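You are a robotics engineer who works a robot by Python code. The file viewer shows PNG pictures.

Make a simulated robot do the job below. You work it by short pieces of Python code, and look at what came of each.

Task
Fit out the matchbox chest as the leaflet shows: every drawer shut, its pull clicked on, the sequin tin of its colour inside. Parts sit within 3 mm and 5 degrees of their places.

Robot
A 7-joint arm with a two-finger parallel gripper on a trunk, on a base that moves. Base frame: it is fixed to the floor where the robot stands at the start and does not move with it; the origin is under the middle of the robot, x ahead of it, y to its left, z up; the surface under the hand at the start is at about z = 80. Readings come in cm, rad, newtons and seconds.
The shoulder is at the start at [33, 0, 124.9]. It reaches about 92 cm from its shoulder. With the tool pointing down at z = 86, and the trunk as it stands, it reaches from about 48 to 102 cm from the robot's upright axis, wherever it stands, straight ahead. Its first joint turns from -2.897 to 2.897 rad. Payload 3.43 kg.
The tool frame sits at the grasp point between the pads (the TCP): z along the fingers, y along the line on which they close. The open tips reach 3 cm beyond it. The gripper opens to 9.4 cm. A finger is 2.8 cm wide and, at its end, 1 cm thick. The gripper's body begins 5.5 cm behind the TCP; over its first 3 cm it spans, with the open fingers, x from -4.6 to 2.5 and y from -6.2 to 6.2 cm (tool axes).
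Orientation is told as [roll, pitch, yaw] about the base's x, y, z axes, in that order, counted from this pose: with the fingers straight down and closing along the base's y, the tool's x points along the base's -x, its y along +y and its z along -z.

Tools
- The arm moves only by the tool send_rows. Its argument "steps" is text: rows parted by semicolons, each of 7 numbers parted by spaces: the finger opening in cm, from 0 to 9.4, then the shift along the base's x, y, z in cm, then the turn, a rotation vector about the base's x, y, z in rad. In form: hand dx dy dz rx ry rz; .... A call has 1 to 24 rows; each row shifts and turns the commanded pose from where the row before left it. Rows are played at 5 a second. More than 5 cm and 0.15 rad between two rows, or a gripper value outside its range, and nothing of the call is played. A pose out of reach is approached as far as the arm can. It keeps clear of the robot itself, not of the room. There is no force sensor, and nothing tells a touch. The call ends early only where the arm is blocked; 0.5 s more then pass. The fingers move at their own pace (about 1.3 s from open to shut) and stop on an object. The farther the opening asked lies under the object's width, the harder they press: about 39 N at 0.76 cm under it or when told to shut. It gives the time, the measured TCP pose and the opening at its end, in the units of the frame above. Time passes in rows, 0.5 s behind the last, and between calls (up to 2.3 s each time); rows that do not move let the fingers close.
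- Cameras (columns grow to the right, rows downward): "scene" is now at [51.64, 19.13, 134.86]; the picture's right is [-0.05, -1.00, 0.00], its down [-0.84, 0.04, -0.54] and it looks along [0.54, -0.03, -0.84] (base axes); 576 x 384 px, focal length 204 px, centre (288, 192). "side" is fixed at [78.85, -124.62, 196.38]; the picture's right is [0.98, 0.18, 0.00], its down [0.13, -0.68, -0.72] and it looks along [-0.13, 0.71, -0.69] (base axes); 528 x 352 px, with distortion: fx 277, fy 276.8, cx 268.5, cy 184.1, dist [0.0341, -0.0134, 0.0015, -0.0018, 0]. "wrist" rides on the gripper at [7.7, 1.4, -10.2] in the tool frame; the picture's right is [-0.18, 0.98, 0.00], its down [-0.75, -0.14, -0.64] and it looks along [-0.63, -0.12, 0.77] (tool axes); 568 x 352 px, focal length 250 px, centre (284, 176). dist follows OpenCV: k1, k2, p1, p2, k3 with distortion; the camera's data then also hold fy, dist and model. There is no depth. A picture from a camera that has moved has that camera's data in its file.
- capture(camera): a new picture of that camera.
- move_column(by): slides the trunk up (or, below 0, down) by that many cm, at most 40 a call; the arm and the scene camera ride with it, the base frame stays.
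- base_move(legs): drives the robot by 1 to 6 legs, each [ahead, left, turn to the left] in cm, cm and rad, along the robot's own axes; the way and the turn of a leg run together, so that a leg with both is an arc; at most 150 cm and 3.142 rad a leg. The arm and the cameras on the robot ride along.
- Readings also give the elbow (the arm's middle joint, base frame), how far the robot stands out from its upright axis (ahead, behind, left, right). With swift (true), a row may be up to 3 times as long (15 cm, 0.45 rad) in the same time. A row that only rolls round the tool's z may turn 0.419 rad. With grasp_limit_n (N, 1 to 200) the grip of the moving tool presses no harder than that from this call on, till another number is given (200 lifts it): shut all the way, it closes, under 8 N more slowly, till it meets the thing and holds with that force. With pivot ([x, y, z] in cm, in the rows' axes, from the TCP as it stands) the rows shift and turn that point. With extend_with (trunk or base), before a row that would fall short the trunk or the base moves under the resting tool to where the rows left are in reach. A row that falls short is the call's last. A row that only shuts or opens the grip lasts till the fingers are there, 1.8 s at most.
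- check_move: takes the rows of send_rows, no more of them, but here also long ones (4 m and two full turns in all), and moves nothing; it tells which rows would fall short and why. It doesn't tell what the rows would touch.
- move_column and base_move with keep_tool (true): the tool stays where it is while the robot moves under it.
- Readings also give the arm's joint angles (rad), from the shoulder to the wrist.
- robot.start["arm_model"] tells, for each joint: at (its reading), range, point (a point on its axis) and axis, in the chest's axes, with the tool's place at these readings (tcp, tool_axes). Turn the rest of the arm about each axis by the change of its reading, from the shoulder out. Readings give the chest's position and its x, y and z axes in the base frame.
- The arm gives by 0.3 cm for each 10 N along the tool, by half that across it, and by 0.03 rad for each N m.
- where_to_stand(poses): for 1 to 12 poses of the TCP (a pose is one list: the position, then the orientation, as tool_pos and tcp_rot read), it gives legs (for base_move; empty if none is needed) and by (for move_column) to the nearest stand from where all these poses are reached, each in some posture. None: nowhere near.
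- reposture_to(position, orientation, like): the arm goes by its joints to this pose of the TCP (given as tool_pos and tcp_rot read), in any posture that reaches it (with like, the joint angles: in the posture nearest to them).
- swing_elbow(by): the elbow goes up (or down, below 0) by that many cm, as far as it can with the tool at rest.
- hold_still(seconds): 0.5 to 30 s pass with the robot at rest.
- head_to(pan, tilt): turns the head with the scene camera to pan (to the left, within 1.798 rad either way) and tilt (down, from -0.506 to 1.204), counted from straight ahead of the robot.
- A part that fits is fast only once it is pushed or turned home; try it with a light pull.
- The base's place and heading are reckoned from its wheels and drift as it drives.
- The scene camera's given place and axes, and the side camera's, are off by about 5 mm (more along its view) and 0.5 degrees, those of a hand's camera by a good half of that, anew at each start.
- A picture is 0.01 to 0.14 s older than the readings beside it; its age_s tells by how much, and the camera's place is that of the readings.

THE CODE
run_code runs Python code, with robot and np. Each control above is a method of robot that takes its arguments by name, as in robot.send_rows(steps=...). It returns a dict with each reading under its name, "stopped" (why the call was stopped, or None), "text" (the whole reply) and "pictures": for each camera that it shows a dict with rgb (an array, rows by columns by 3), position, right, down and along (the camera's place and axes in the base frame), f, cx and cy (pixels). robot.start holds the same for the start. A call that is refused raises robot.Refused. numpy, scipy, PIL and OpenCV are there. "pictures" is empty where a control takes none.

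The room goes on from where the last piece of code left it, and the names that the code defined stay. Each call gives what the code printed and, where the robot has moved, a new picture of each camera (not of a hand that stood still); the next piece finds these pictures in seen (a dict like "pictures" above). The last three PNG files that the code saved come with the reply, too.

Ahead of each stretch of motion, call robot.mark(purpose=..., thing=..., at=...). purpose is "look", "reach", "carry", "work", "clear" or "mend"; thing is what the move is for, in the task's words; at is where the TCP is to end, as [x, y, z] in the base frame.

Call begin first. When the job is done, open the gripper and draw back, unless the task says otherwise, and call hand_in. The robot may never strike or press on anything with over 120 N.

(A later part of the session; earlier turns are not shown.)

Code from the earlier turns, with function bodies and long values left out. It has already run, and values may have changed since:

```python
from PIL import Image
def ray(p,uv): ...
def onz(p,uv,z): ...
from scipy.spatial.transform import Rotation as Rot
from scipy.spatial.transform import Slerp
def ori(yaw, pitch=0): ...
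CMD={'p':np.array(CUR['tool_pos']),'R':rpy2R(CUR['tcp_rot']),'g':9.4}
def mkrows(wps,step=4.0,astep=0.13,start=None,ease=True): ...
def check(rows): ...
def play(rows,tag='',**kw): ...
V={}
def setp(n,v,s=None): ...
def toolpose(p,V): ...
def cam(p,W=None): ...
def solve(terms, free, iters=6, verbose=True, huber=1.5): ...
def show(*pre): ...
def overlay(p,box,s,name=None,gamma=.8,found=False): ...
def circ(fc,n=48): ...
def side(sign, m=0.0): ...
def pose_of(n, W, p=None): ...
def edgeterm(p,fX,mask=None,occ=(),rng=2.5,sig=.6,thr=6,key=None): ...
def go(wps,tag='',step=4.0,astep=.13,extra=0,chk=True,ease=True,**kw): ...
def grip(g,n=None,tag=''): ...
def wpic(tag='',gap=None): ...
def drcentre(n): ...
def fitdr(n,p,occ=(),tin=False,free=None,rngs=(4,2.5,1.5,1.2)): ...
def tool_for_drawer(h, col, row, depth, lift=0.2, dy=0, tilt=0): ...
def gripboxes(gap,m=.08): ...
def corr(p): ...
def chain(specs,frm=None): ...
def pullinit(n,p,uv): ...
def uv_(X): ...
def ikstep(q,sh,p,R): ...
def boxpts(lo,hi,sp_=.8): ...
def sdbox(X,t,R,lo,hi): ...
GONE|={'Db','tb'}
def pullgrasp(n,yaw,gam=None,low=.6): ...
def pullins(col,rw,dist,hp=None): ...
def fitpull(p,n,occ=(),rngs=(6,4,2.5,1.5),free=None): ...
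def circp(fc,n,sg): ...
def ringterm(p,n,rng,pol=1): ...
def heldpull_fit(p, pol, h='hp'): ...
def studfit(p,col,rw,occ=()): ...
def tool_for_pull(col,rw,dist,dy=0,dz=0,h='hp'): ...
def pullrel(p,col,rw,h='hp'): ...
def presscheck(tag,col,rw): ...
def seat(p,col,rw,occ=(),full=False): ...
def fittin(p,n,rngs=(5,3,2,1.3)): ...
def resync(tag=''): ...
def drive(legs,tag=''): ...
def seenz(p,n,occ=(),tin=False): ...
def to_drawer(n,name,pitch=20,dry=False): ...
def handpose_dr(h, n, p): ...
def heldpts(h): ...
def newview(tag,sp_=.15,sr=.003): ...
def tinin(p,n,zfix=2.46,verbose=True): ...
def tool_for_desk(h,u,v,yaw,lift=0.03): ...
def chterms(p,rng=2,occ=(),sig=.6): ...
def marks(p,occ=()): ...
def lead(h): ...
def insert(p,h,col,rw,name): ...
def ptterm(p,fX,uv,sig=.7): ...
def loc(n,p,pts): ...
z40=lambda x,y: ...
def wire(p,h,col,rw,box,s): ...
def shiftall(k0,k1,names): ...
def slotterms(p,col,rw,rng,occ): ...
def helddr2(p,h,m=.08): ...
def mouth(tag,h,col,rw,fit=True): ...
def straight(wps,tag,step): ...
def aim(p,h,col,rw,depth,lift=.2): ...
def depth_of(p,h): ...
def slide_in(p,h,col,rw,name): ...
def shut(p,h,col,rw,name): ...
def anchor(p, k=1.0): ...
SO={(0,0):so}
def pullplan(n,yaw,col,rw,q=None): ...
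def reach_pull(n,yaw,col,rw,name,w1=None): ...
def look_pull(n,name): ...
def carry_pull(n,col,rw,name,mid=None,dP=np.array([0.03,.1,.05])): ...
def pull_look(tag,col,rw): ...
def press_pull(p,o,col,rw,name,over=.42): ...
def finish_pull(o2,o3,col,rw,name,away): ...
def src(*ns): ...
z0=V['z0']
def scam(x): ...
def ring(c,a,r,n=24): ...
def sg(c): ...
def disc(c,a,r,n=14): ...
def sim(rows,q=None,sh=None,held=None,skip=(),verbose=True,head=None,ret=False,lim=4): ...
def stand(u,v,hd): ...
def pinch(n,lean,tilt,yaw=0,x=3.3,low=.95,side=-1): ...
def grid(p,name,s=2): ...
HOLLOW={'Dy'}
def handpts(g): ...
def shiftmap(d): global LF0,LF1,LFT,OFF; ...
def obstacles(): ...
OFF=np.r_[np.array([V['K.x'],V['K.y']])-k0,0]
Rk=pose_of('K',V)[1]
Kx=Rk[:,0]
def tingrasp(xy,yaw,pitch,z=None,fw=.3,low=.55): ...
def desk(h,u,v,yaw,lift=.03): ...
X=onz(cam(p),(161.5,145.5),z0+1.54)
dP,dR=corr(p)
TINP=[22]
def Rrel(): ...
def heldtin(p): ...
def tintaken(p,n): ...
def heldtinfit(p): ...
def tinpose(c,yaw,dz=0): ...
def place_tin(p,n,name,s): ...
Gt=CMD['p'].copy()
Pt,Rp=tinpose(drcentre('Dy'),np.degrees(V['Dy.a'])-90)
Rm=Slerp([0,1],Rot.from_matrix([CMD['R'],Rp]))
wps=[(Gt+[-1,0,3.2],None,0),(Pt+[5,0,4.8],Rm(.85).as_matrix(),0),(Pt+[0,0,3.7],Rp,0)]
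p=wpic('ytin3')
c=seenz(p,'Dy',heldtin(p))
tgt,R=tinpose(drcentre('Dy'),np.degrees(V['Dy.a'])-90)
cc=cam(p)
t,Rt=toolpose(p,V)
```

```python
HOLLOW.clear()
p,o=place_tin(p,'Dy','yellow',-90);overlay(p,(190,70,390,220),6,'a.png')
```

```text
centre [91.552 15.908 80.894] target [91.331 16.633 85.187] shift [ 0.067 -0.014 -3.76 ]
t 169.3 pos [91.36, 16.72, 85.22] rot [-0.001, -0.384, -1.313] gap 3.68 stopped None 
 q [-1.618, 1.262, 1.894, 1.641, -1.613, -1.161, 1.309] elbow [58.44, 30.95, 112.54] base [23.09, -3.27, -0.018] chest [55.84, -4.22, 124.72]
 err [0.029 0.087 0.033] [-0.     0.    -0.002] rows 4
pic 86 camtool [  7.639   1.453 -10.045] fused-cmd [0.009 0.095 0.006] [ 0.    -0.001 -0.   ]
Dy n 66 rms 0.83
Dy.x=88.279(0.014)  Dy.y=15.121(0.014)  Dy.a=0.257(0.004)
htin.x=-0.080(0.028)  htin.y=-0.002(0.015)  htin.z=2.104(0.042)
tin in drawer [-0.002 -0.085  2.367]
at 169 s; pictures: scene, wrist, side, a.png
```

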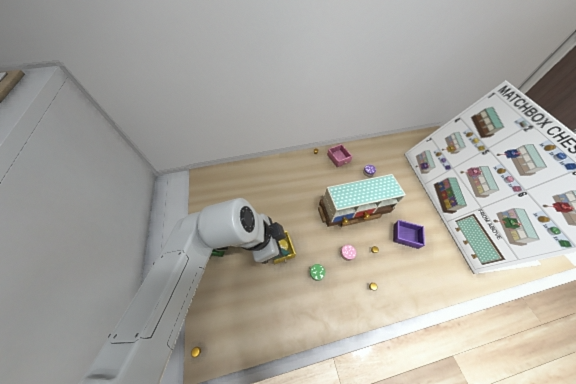

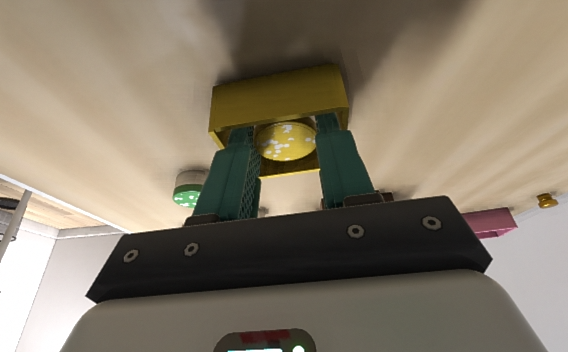

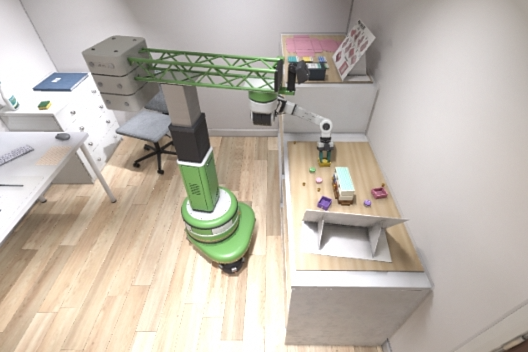

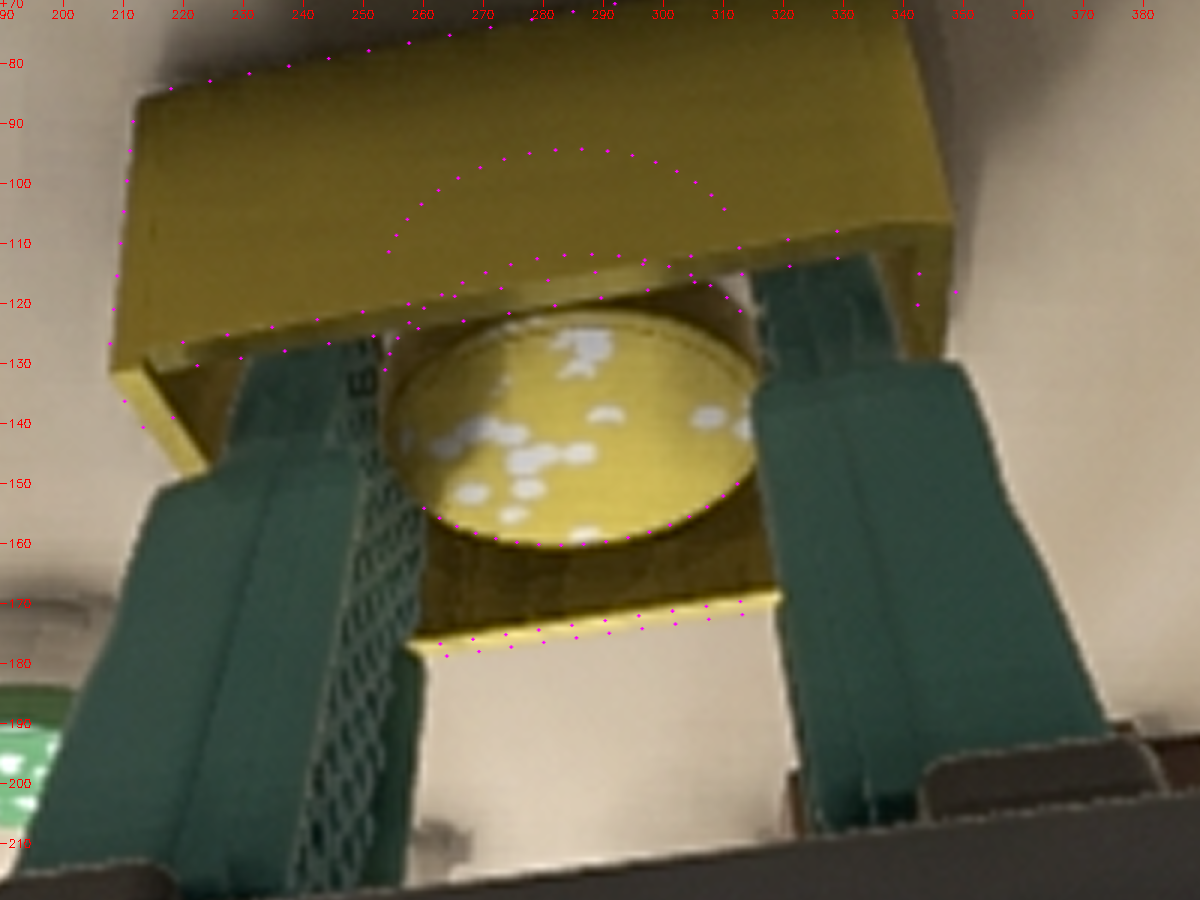

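```python
for k,v in zip('xyz',(-.04,0,2.104)):V['htin.'+k]=v
c=seenz(p,'Dy',heldtin(p));t,Rt=toolpose(p,V);o=pose_of('Dy',V)[1].T@(t+Rt@[V['htin.'+k] for k in'xyz']-c);print(c,o)
assert np.abs(o[:2]).max()<.15 and o[2]<2.56
robot.mark(purpose='clear',thing='yellow sequin tin',at=list(CMD['p']+[0,0,3.3]))
grip(4.0)
p=to_drawer('Dy','yellow',20)
```

```text
[91.522 15.87  80.813] [0.045 0.051 2.444]
t 170.0 pos [91.37, 16.73, 85.18] rot [-0.003, -0.384, -1.313] gap 3.97 stopped None 
 q [-1.618, 1.262, 1.895, 1.641, -1.613, -1.161, 1.309] elbow [58.44, 30.95, 112.54] base [23.09, -3.27, -0.018] chest [55.84, -4.22, 124.72]
 err [ 0.039  0.097 -0.007] [-0.001  0.002 -0.003] rows 1
ik err 0.0000 q end [-1.76  1.17  1.9   2.1  -0.84 -1.24 -0.73] min margin [1.1  0.82 0.67 0.41 1.22 0.71 1.71] elbow [ 53.  30. 109.]
   fingers/desk 0.6@16, fingers/tg 2.4@16 | rows 17
t 173.8 pos [88.47, 15.08, 84.74] rot [-0.006, -0.349, 0.259] gap 7.4 stopped None 
 q [-1.768, 1.169, 1.894, 2.098, -0.84, -1.246, -0.726] elbow [53.19, 29.75, 109.33] base [23.09, -3.27, -0.018] chest [55.82, -4.24, 124.57]
 err [ 0.135 -0.056 -0.013] [-0.005 -0.001  0.   ] rows 17
pic 87 camtool [  7.706   1.421 -10.145] fused-cmd [ 0.034  0.021 -0.028] [-0.005 -0.     0.001]
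Dy n 110 rms 0.86
Dy.x=88.066(0.009)  Dy.y=15.030(0.008)  Dy.a=0.258(0.003)
87 tin off centre [-0.01  0.  ] top 2.45 25 0.4
at 174 s; pictures: scene, wrist, side, a.png
```

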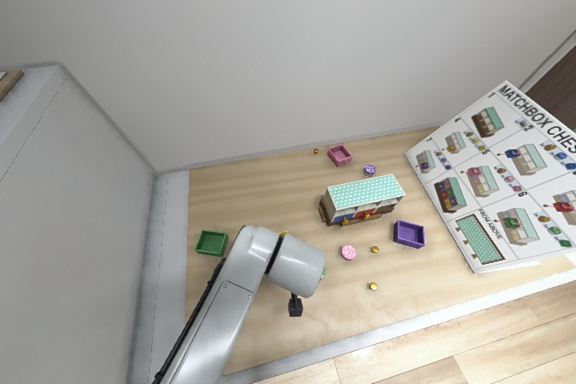

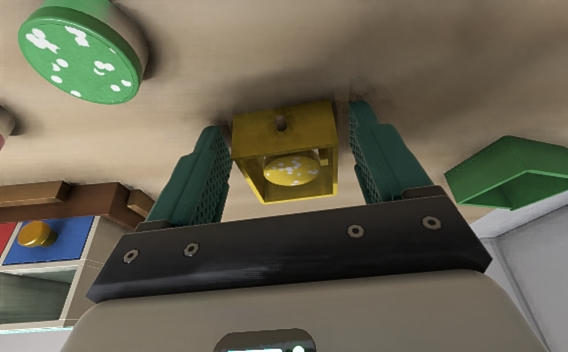

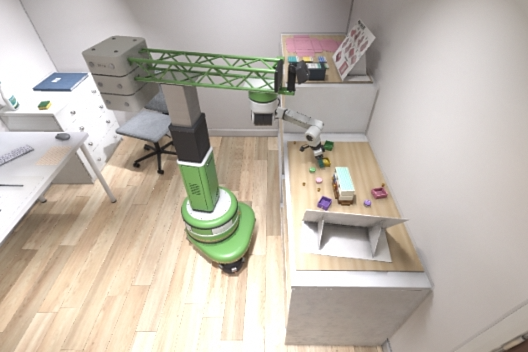

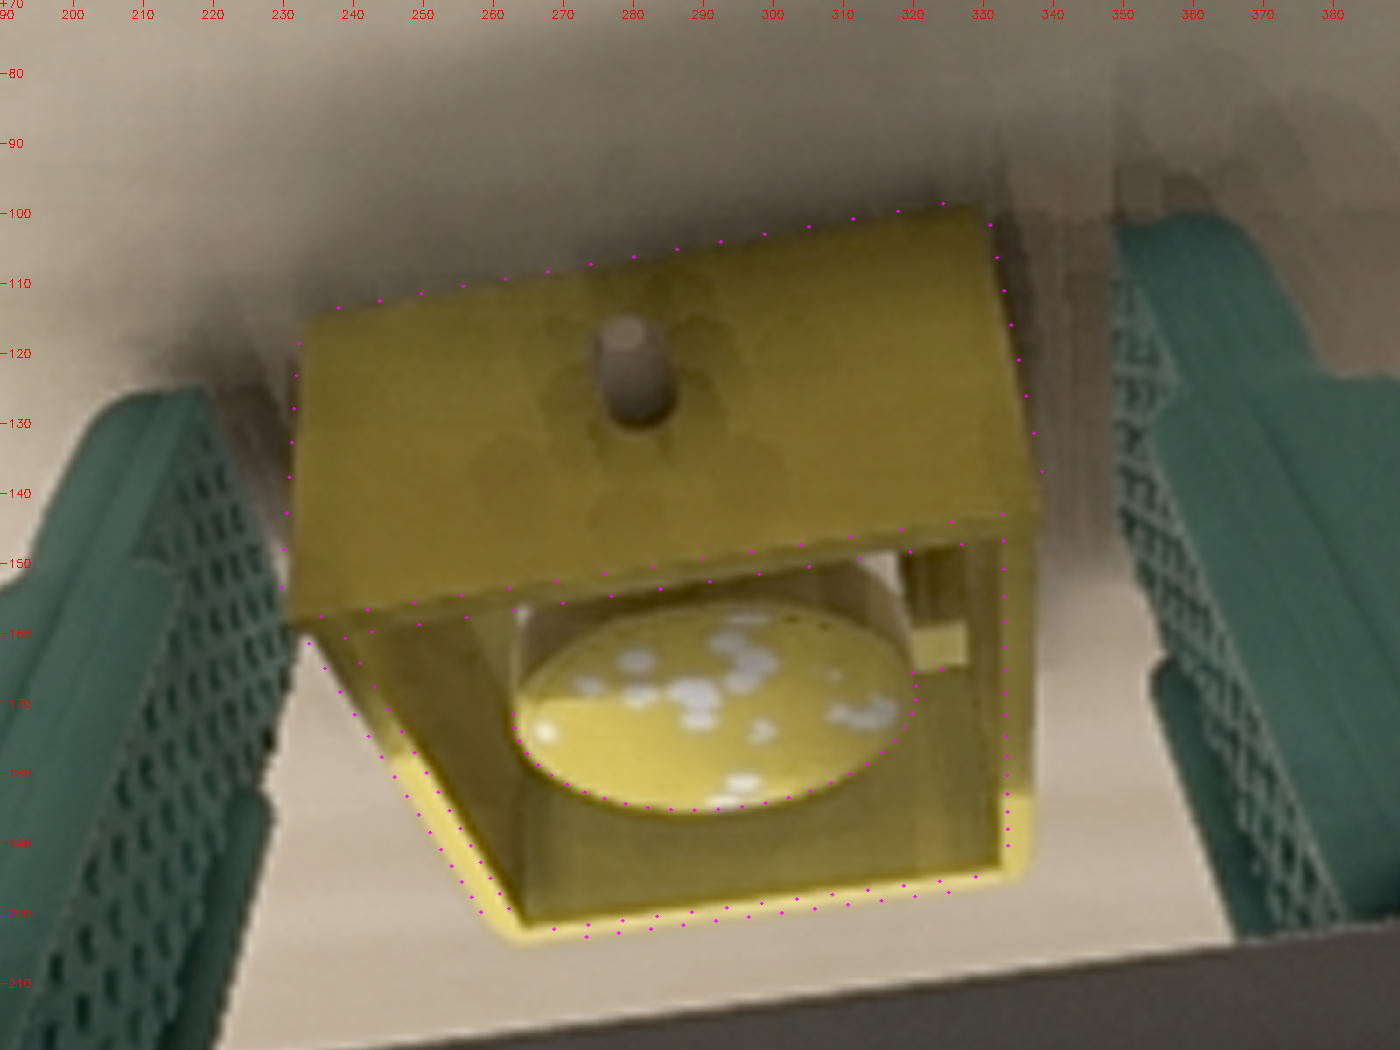

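```python
handpose_dr('hy','Dy',p);grip(0,14);GONE.add('Dy');p=wpic('ydr8');fitdr('hy',p,(),True,rngs=(2,1.5,1.2));tinin(p,'hy')
G=CMD['p'].copy();A,RA=tool_for_drawer('hy',-1,0,-.45,lift=.24);A=A+[0,.05,.05]
Rm=Slerp([0,1],Rot.from_matrix([CMD['R'],RA]))
wps=[(G+[-.4,0,2.2],None,0),(G+Rk@[-4.5,-6,4.6],Rm(.4).as_matrix(),0),(A+Rk@[-4.6,10,1.5],RA,0),(A+Rk@[-3.4,1.5,1.1],RA,0),(A+Rk@[-2.2,0,.6],RA,0)]
rows=mkrows(wps,2.0,.08);rows+=chain([(Rk@[.9,0,-.3],0),(Rk@[.8,0,-.22],0),(Rk@[.5,0,-.08],0)],rows[-1])
q=sim([dict(r,gap=5.8) for r in rows],held=heldpts('hy'),lim=3);print(check(rows))
```

```text
hy.x=1.524(0.016)  hy.y=0.020(0.014)  hy.z=3.615(0.020)  hy.a=0.000(0.003)  hy.b=0.348(0.005)  hy.c=0.000(0.005)
t 175.7 pos [88.43, 15.18, 84.96] rot [-0.006, -0.348, 0.259] gap 5.77 stopped None 
 q [-1.77, 1.171, 1.892, 2.098, -0.841, -1.246, -0.724] elbow [53.19, 29.75, 109.33] base [23.09, -3.27, -0.018] chest [55.82, -4.25, 124.57]
 err [0.095 0.044 0.207] [-0.006 -0.     0.   ] rows 1
pic 88 camtool [  7.718   1.457 -10.074] fused-cmd [0.015 0.098 0.07 ] [-0.005  0.001  0.001]
hy n 85 rms 0.78
hy.x=1.544(0.016)  hy.y=-0.002(0.010)  hy.z=3.650(0.025)  hy.a=-0.002(0.002)  hy.b=0.349(0.002)  hy.c=0.001(0.002)
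88 tin off centre [ 0.05 -0.04] top 2.45 26 0.68
ik err 0.0001 q end [-0.89  0.83  1.6   2.17 -0.56 -1.84 -1.22] min margin [1.08 0.95 0.69 0.13 1.98 0.11 1.74] elbow [76. 15. 99.]
   held/Dv -0.0@21, held/chest 0.4@21, fingers/Dv 0.6@21, held/desk 1.2@0, fingers/desk 1.9@0, held/plinth 2.0@21, held/pull00 2.0@16, held/tg 2.1@3, held/PD 2.4@16, fingers/tg 2.5@2 | rows 22
every row is in reach
at 176 s; pictures: scene, wrist, side
```

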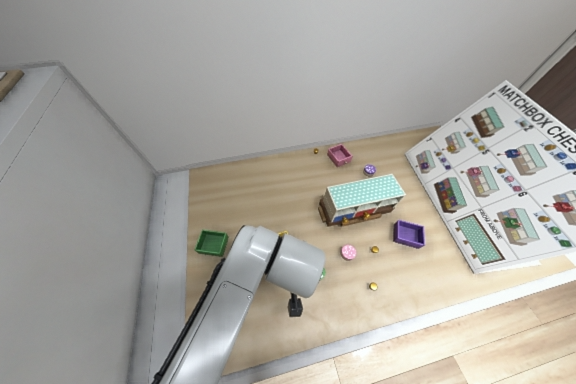

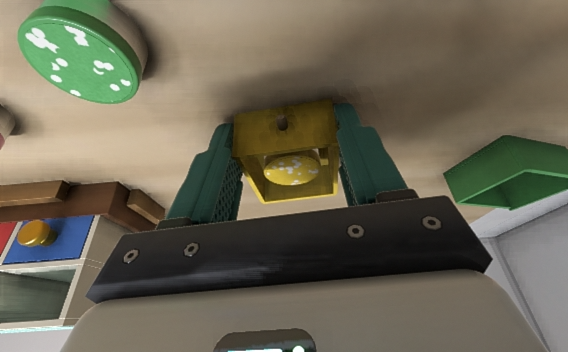

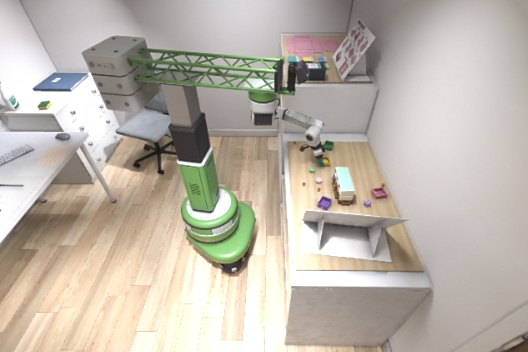

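```python
wps=[(G+[-.3,0,2.2],None,0),(G+Rk@[-3.6,-6,4.3],Rm(.4).as_matrix(),0),(A+Rk@[-3.7,11,1.2],RA,0),(A+Rk@[-3.2,1.5,1.0],RA,0),(A+Rk@[-2.2,0,.65],RA,0)]
rows=mkrows(wps,2.0,.08);rows+=chain([(Rk@[.9,0,-.27],0),(Rk@[.8,0,-.2],0),(Rk@[.5,0,-.08],0)],rows[-1])
q=sim([dict(r,gap=5.8) for r in rows],held=heldpts('hy'),lim=3)
robot.mark(purpose='carry',thing='yellow drawer',at=list(A+4.4*Kx))
play(rows,'ymouth')
p=mouth('ymouth','hy',-1,0);tinin(p,'hy');overlay(p,(150,60,420,240),5,'a.png',gamma=.7);Image.fromarray(wire(p,'hy',-1,0,(220,130,370,225),9)).save('b.png')
```

```text
ik err 0.0001 q end [-0.88  0.84  1.6   2.17 -0.57 -1.84 -1.23] min margin [1.1  0.96 0.7  0.16 1.98 0.12 1.73] elbow [ 76.  15. 100.]
   held/Dv 0.1@21, held/chest 0.4@21, fingers/Dv 0.7@21, held/desk 1.2@0, held/pull00 1.7@16, held/tg 1.9@3, fingers/desk 1.9@0, held/pull10 1.9@9, held/plinth 2.1@21, held/PD 2.2@16 | rows 22
t 180.5 pos [92.65, -15.22, 88.11] rot [-0.004, -0.349, 0.164] gap 5.77 stopped None 
 q [-0.86, 0.955, 1.662, 2.154, -0.649, -1.763, -1.346] elbow [78.38, 15.98, 103.05] base [23.09, -3.27, -0.018] chest [55.83, -4.26, 124.61]
 err [ 0.024  0.078 -0.008] [-0.003  0.     0.   ] rows 22
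pic 89 camtool [  7.678   1.417 -10.036] fused-cmd [ 0.059  0.117 -0.046] [-0.002  0.     0.002]
hy n 92 rms 0.52
hy.x=1.547(0.016)  hy.y=0.010(0.009)  hy.z=3.645(0.024)  hy.a=-0.003(0.002)  hy.b=0.348(0.002)  hy.c=0.002(0.002)
loc n 258 rms 0.35
v89.x=-0.086(0.010)  v89.rx=0.003(0.001)  v89.y=0.051(0.012)  v89.ry=0.002(0.002)  v89.z=0.000(0.012)  v89.rz=0.004(0.001)
slot pts 75 0.36
back [-0.457  0.272  0.343]
front [-7.212  0.236  0.349]
ang (yaw,pitch,roll deg) [0.304 0.05  0.163]
cmd-seen [ 0.    -0.17   0.045]
89 tin off centre [ 0.03 -0.04] top 2.46 28 0.29
at 181 s; pictures: scene, wrist, side, a.png, b.png
```

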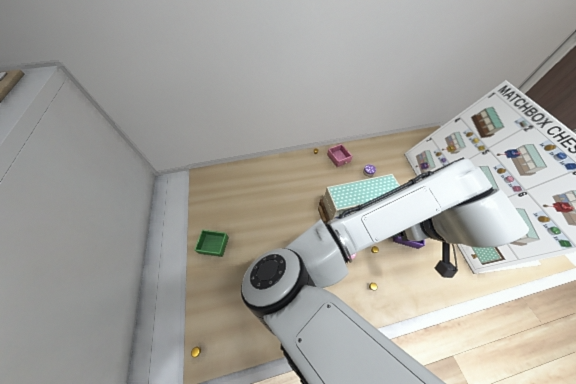

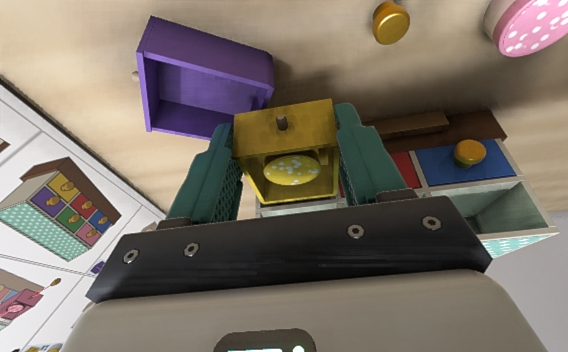

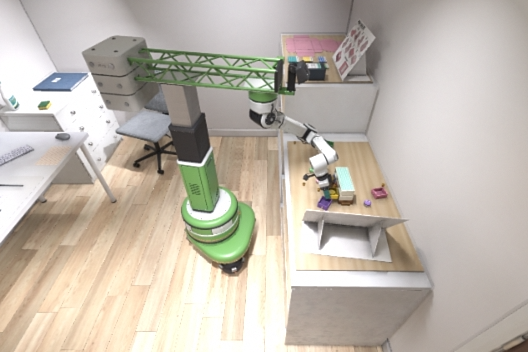

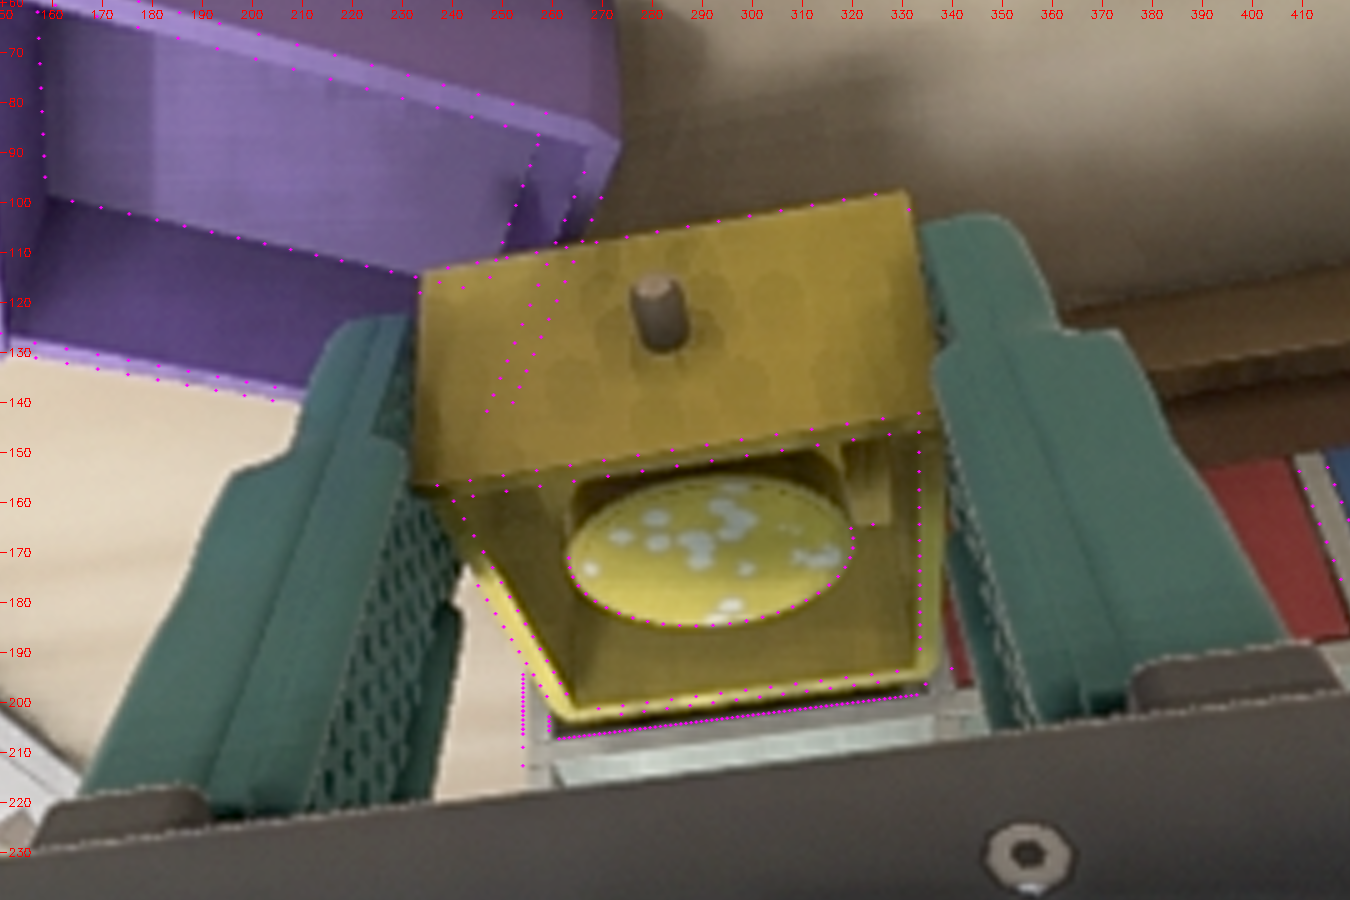

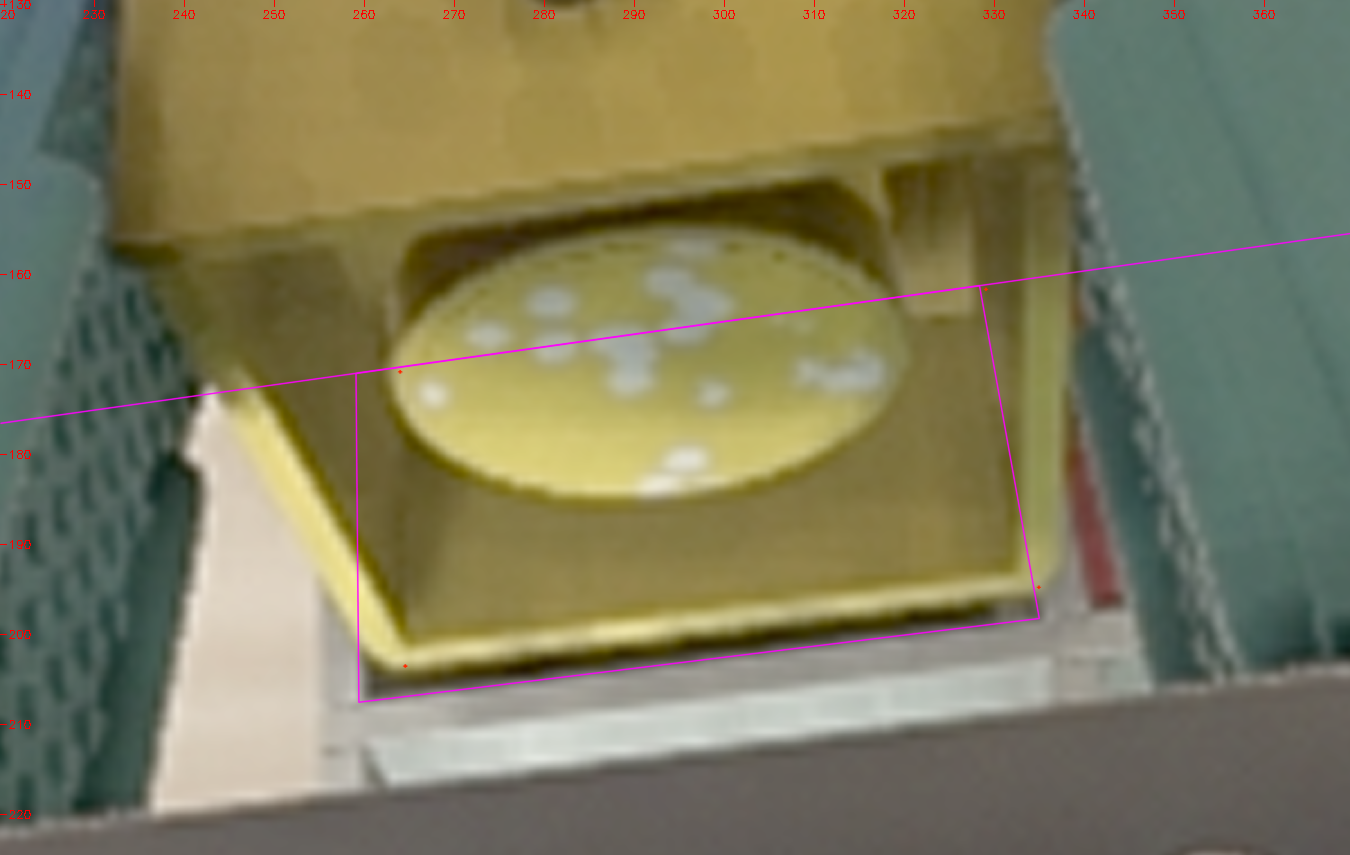

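```python
straight([aim(p,'hy',-1,0,-.2,.22)],'ymouth2',.5)
p=mouth('ymouth2','hy',-1,0,fit=False);Image.fromarray(wire(p,'hy',-1,0,(220,130,370,225),9)).save('b.png')
```

```text
t 181.1 pos [93.07, -15.53, 88.04] rot [-0.004, -0.349, 0.164] gap 5.77 stopped None 
 q [-0.848, 0.953, 1.655, 2.142, -0.648, -1.759, -1.342] elbow [78.69, 15.64, 102.62] base [23.09, -3.27, -0.018] chest [55.83, -4.25, 124.61]
 err [ 0.158 -0.05   0.051] [0.    0.001 0.006] rows 1
pic 90 camtool [  7.735   1.511 -10.1  ] fused-cmd [ 0.102  0.053 -0.003] [0.001 0.003 0.007]
loc n 261 rms 0.34
v90.x=-0.082(0.010)  v90.rx=0.002(0.001)  v90.y=0.054(0.012)  v90.ry=0.002(0.002)  v90.z=0.018(0.011)  v90.rz=0.005(0.001)
slot pts 74 0.3
back [-0.171 -0.022  0.268]
front [-6.926 -0.058  0.281]
ang (yaw,pitch,roll deg) [0.31  0.11  0.161]
cmd-seen [-0.037 -0.102 -0.015]
at 181 s; pictures: scene, wrist, side, b.png
```

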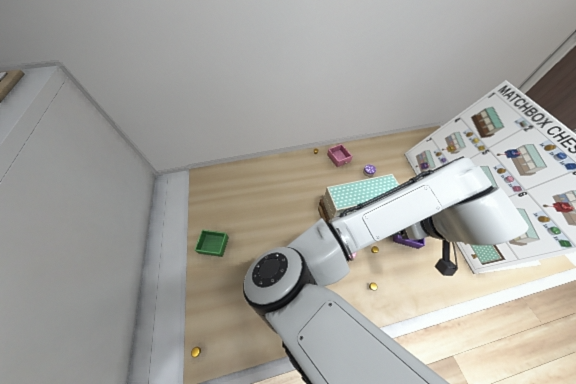

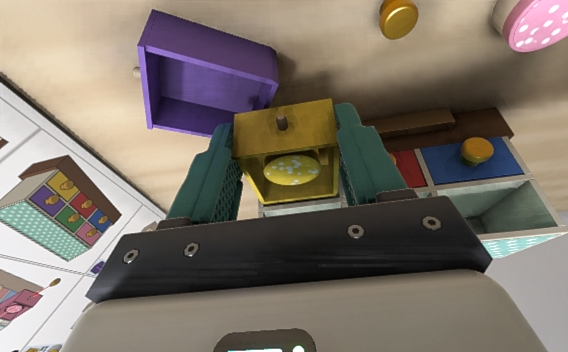

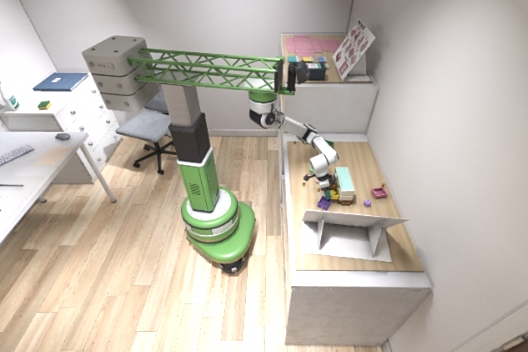

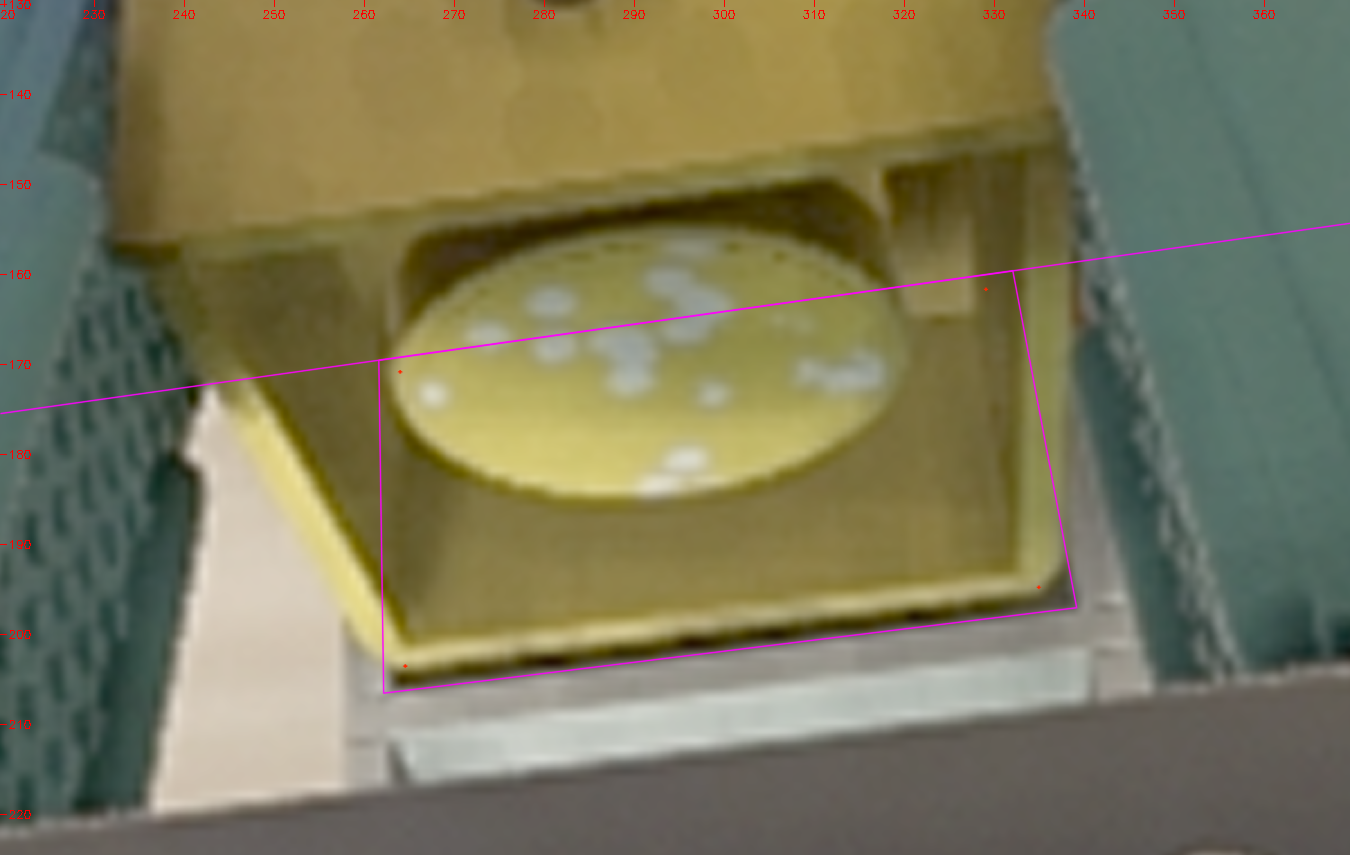

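```python
robot.mark(purpose='work',thing='yellow drawer',at=list(CMD['p']+4.2*Kx))
play(chain([(Rk@[.3,0,-.03],0),(Rk@[.3,0,-.02],0)]),'ymouth3')
p=mouth('ymouth3','hy',-1,0,fit=False);Image.fromarray(wire(p,'hy',-1,0,(220,130,370,225),9)).save('b.png')
```

```text
t 181.9 pos [93.59, -15.4, 88.08] rot [-0.005, -0.346, 0.158] gap 5.77 stopped None 
 q [-0.85, 0.956, 1.649, 2.126, -0.654, -1.745, -1.323] elbow [78.79, 15.67, 103.39] base [23.09, -3.26, -0.018] chest [55.83, -4.25, 124.61]
 err [ 0.086 -0.015  0.141] [-0.001  0.004 -0.001] rows 2
pic 91 camtool [ 7.816  1.559 -9.969] fused-cmd [0.059 0.087 0.006] [ 0.     0.005 -0.   ]
loc n 272 rms 0.43
v91.x=-0.069(0.009)  v91.rx=0.003(0.001)  v91.y=0.070(0.011)  v91.ry=0.003(0.002)  v91.z=0.009(0.010)  v91.rz=0.004(0.001)
slot pts 71 0.39
back [ 0.398 -0.013  0.202]
front [-6.358  0.001  0.232]
ang (yaw,pitch,roll deg) [-0.122  0.256  0.203]
cmd-seen [-0.015 -0.156 -0.015]
at 182 s; pictures: scene, wrist, side, b.png
```

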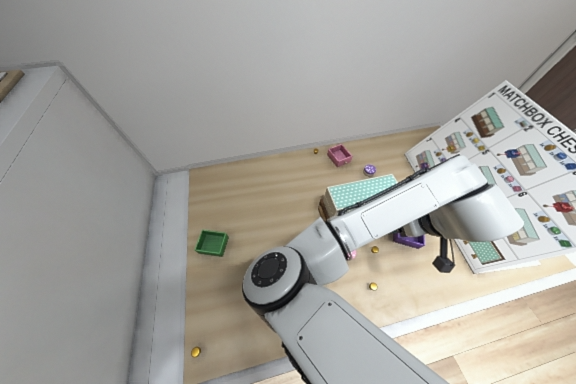

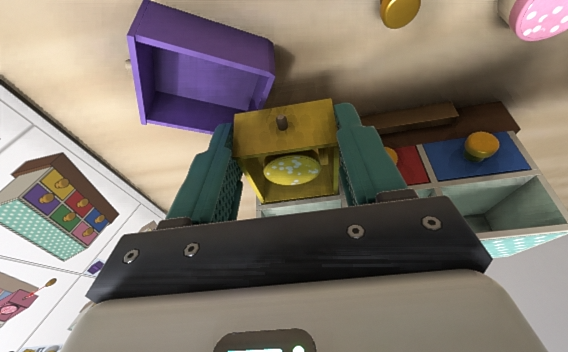

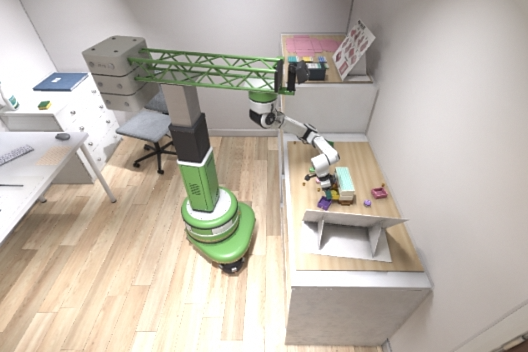

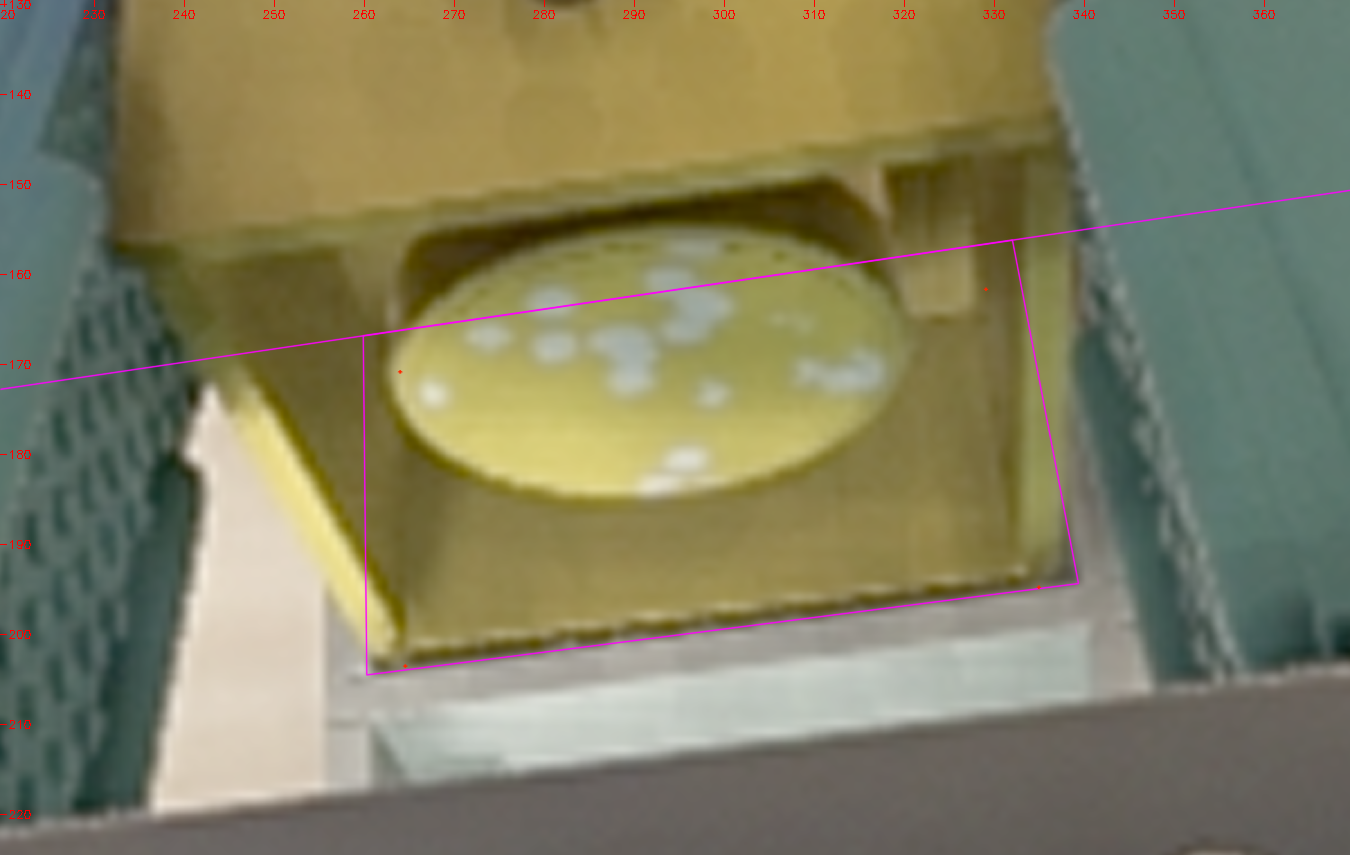

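```python
p=slide_in(p,'hy',-1,0,'yellow');tinin(p,'hy')
p,so=shut(p,'hy',-1,0,'yellow');SO[(-1,0)]=so;print(so)
```

```text
t 183.3 pos [97.19, -14.83, 87.8] rot [-0.007, -0.347, 0.158] gap 5.77 stopped None 
 q [-0.831, 0.97, 1.6, 2.026, -0.674, -1.693, -1.248] elbow [79.49, 15.42, 103.55] base [23.09, -3.27, -0.018] chest [55.83, -4.25, 124.61]
 err [ 0.224 -0.005 -0.069] [-0.003  0.003 -0.001] rows 6
pic 92 camtool [  7.921   1.56  -10.277] fused-cmd [ 0.085  0.099 -0.04 ] [-0.     0.004 -0.001]
loc n 171 rms 0.32
v92.x=-0.115(0.010)  v92.rx=-0.000(0.001)  v92.y=0.121(0.009)  v92.ry=-0.002(0.001)  v92.z=0.045(0.009)  v92.rz=0.002(0.001)
back [3.915 0.009 0.154]
front [-2.84   0.046  0.15 ]
ang (yaw,pitch,roll deg) [-0.315 -0.037 -0.102]
cmd-seen [-0.006 -0.221 -0.005]
92 tin off centre [ 0.   -0.01] top 2.47 11 0.76
t 188.9 pos [97.45, -14.78, 87.78] rot [-0.008, -0.349, 0.157] gap 3.28 stopped None 
 q [-0.827, 0.977, 1.602, 2.018, -0.677, -1.682, -1.251] elbow [79.57, 15.45, 103.8] base [23.09, -3.27, -0.018] chest [55.83, -4.26, 124.59]
 err [ 0.198 -0.001  0.022] [-0.004  0.001 -0.003] rows 12
pic 93 camtool [  7.824   1.431 -10.202] fused-cmd [0.101 0.066 0.002] [-0.002  0.    -0.001]
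loc n 183 rms 0.45
v93.x=-0.141(0.011)  v93.rx=0.001(0.001)  v93.y=0.104(0.010)  v93.ry=0.001(0.001)  v93.z=0.022(0.008)  v93.rz=0.002(0.001)
drawer front vs slot [0.144 0.019 0.002] 30
[0.144 0.019 0.002]
at 189 s; pictures: scene, wrist, side, b.png, a.png
```

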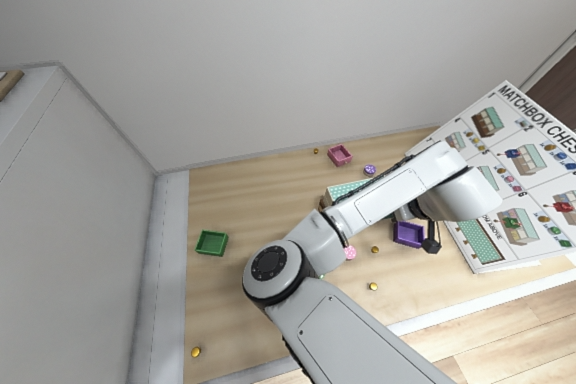

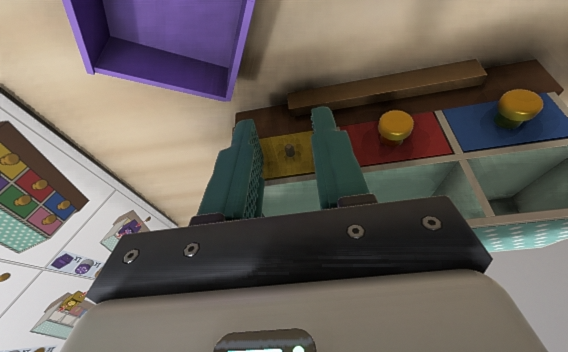

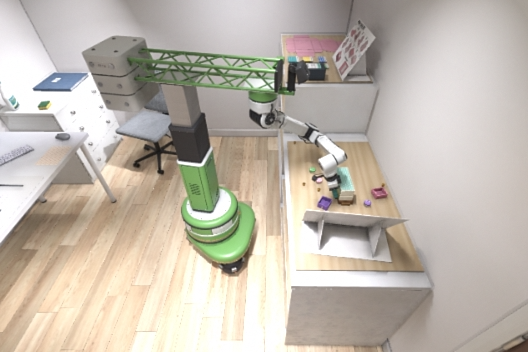

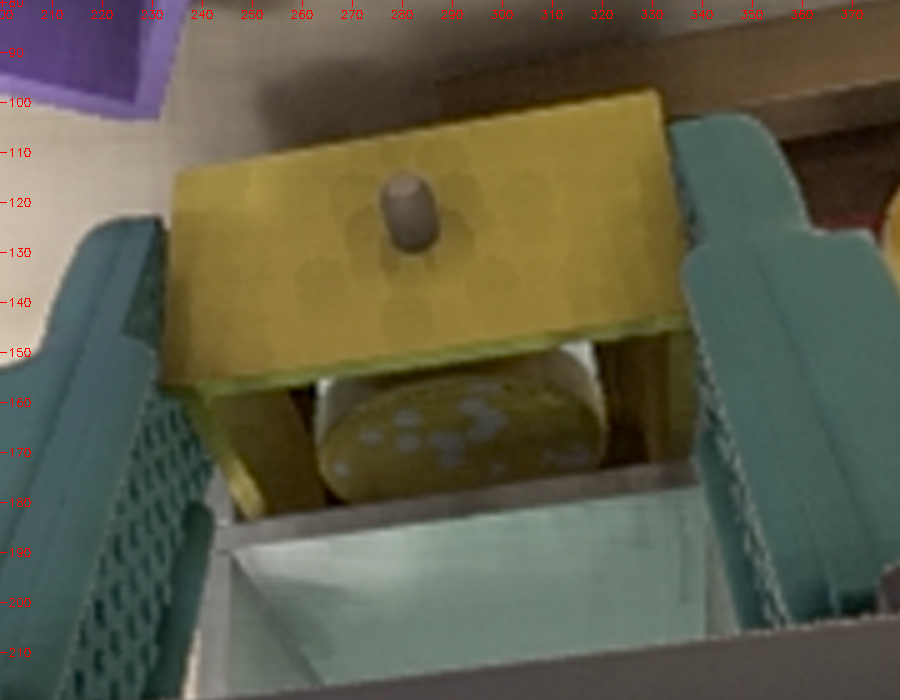

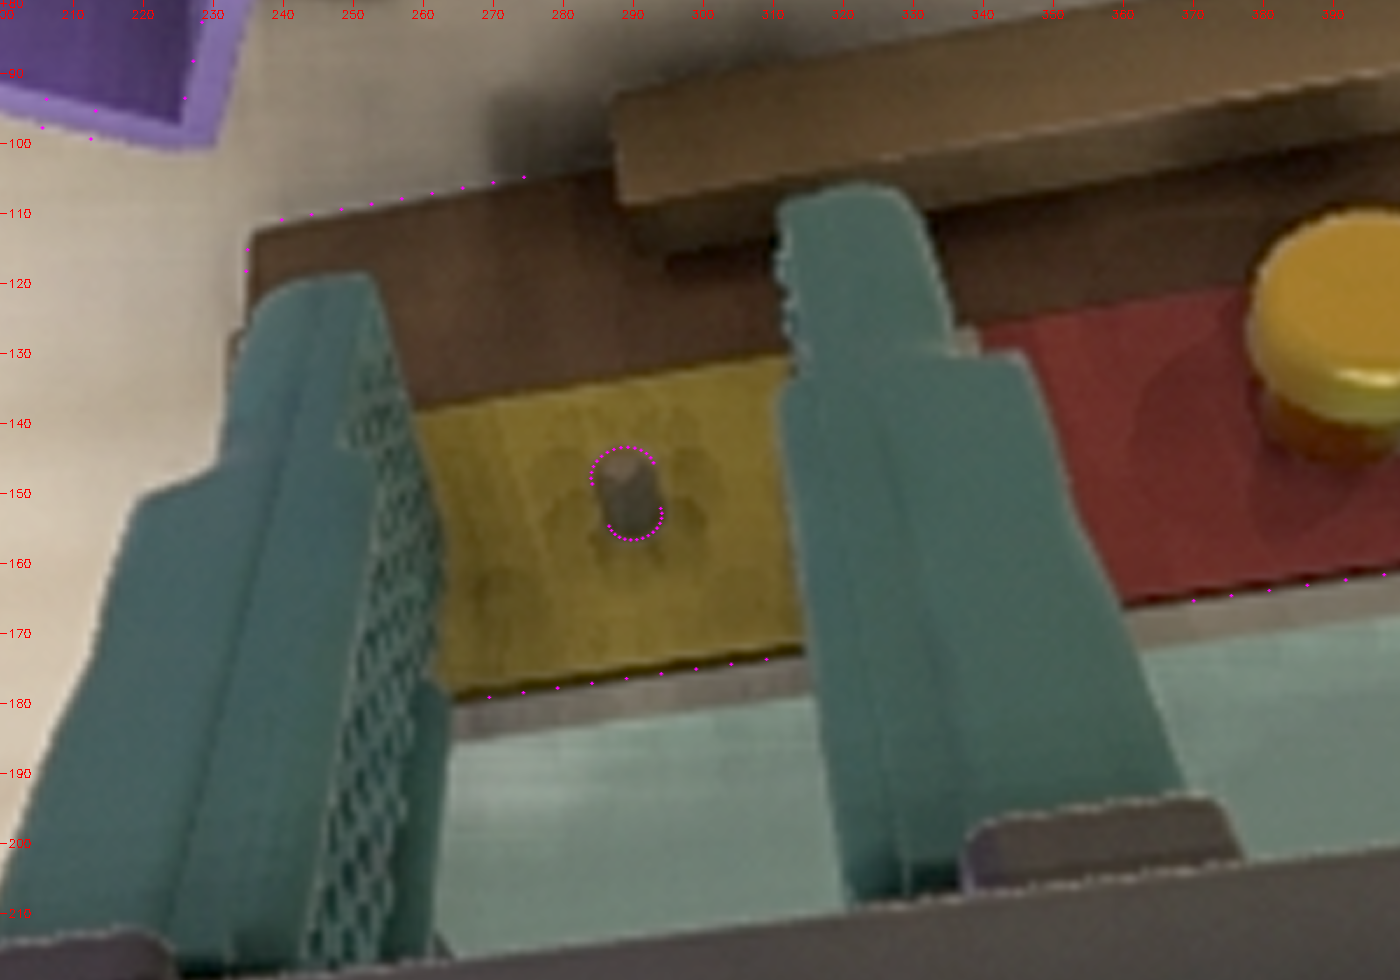

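```python
print(SO)
for n,yaw in[('PC',20),('PC',45),('PC',65),('PC',-30),('PD',80),('PD',100)]:
    print('==',n,yaw);pullplan(n,yaw,-1,0)
```

```text
{(0, 0): array([ 0.126, -0.007,  0.003]), (-1, 0): array([0.144, 0.019, 0.002])}
== PC 20
ik err 0.0000 q end [-1.21  0.84  1.76  1.7  -1.48 -1.96 -1.06] min margin [1.65 1.19 0.8  0.42 1.34 0.02 1.67] elbow [69. 20. 99.]
   fore/chest -0.4@11, housing/chest 0.4@11, fingers/desk 0.5@11, fingers/Dv 1.5@0, fingers/chest 2.0@0, body/tp 2.2@11, body/PD 2.2@11, wrist/chest 2.7@11, fingers/pull00 3.0@0, fingers/tp 3.7@11 | rows 12
ik err 0.0000 q end [-0.81  1.03  1.96  2.31 -0.13 -1.76 -1.61] min margin [1.66 1.14 0.61 0.22 1.32 0.05 1.39] elbow [ 80.  16. 104.]
   fingers/Dv -0.5@14, fore/chest 1.4@0, housing/chest 1.8@0, fingers/desk 2.5@14, fingers/PD 3.0@11 | rows 15
== PC 45
ik err 0.0000 q end [-1.5   0.67  1.73  1.79 -1.41 -1.94 -1.29] min margin [1.36 1.19 0.83 0.39 1.41 0.03 1.61] elbow [61. 18. 95.]
   fingers/desk 0.5@12, fingers/Dv 1.5@0, fingers/chest 2.0@0, body/tp 2.2@12, body/tg 2.8@12, fingers/pull00 3.0@0, fingers/tp 3.3@12, body/pull10 3.6@12 | rows 13
ik err 0.0000 q end [-0.87  0.96  1.94  2.32 -0.09 -1.76 -1.52] min margin [1.38 1.21 0.62 0.19 1.41 0.04 1.49] elbow [ 78.  16. 102.]
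   fingers/Dv -0.5@14, fingers/desk 2.5@14, fingers/PD 3.0@11 | rows 15
== PC 65
ik err 0.0000 q end [-1.79  0.57  1.8   1.88 -1.35 -1.88 -1.46] min margin [1.07 1.19 0.76 0.36 1.47 0.07 1.45] elbow [55. 15. 93.]
   fingers/desk 0.5@14, fingers/Dv 1.4@0, fingers/chest 1.9@0, body/tp 2.2@14, fingers/pull00 3.0@0, fingers/tp 3.1@14, body/tg 3.8@14 | rows 15
ik err 0.0000 q end [-0.89  0.92  1.93  2.32 -0.06 -1.76 -1.47] min margin [1.1  1.24 0.63 0.17 1.48 0.09 1.47] elbow [ 77.  16. 101.]
   fingers/Dv -0.5@15, fingers/desk 2.5@15, fingers/PD 3.0@12 | rows 16
== PC -30
ik err 0.0000 q end [-0.77  1.12  1.96  1.71 -1.48 -1.96 -0.61] min margin [1.94 0.96 0.61 0.42 1.34 0.03 1.7 ] elbow [ 82.  16. 107.]
   housing/chest -0.2@12, fore/chest 0.3@12, fingers/desk 0.5@12, fingers/Dv 1.5@0, fingers/chest 2.0@0, body/PD 2.2@12, body/tp 2.8@12, fingers/pull00 3.0@0, fingers/tp 3.1@12, body/pull00 3.8@12 | rows 13
ik err 0.0000 q end [-0.76  1.09  1.98  2.3  -0.17 -1.76 -1.69] min margin [2.01 0.97 0.59 0.23 1.34 0.02 1.31] elbow [ 81.  15. 106.]
   fingers/Dv -0.5@14, housing/chest 2.0@0, fingers/desk 2.5@14, fore/chest 2.6@0, fingers/PD 3.0@11 | rows 15
== PD 80
ik err 0.0000 q end [-1.53  0.39  1.48  1.77 -1.21 -1.83 -1.63] min margin [1.33 1.19 0.96 0.42 1.59 0.14 1.3 ] elbow [60. 10. 90.]
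   body/pull10 -0.4@15, fingers/desk 0.4@15, body/chest 0.5@15, fingers/Dv 1.5@0, fingers/chest 2.1@0, fingers/pull10 2.1@15, body/tp 2.2@15, wrist/chest 2.2@15, fingers/tp 2.4@15, fingers/pull00 3.0@0 | rows 16
ik err 0.0000 q end [-0.88  0.94  1.94  2.32 -0.08 -1.76 -1.5 ] min margin [1.38 1.22 0.63 0.21 1.62 0.15 1.31] elbow [ 77.  16. 102.]
   fingers/Dv -0.5@16, body/chest 0.6@0, body/pull10 1.2@0, fingers/desk 2.5@16, wrist/chest 3.5@0, fingers/pull10 3.7@0 | rows 17
== PD 100
ik err 0.0002 q end [-2.01  0.3   1.81  1.94 -1.09 -1.72 -1.82] min margin [0.85 1.19 0.75 0.42 1.72 0.18 1.12] elbow [55.  6. 89.]
   fingers/desk 0.5@17, fingers/Dv 1.5@0, fingers/chest 2.1@0, body/pull10 2.2@17, body/tp 2.2@17, fingers/tp 2.5@17, fore/desk 2.9@17, body/chest 3.0@14, fingers/pull00 3.0@0, body/PC 3.9@17 | rows 18
ik err 0.0001 q end [-0.95  0.86  1.93  2.33 -0.02 -1.76 -1.38] min margin [0.9  1.31 0.64 0.18 1.77 0.15 1.14] elbow [75. 16. 99.]
   fingers/Dv -0.5@18, fingers/desk 2.5@18, body/pull10 2.8@0, body/chest 3.5@3, fore/desk 3.6@0 | rows 19
at 189 s; pictures: none, as the robot has not moved
```

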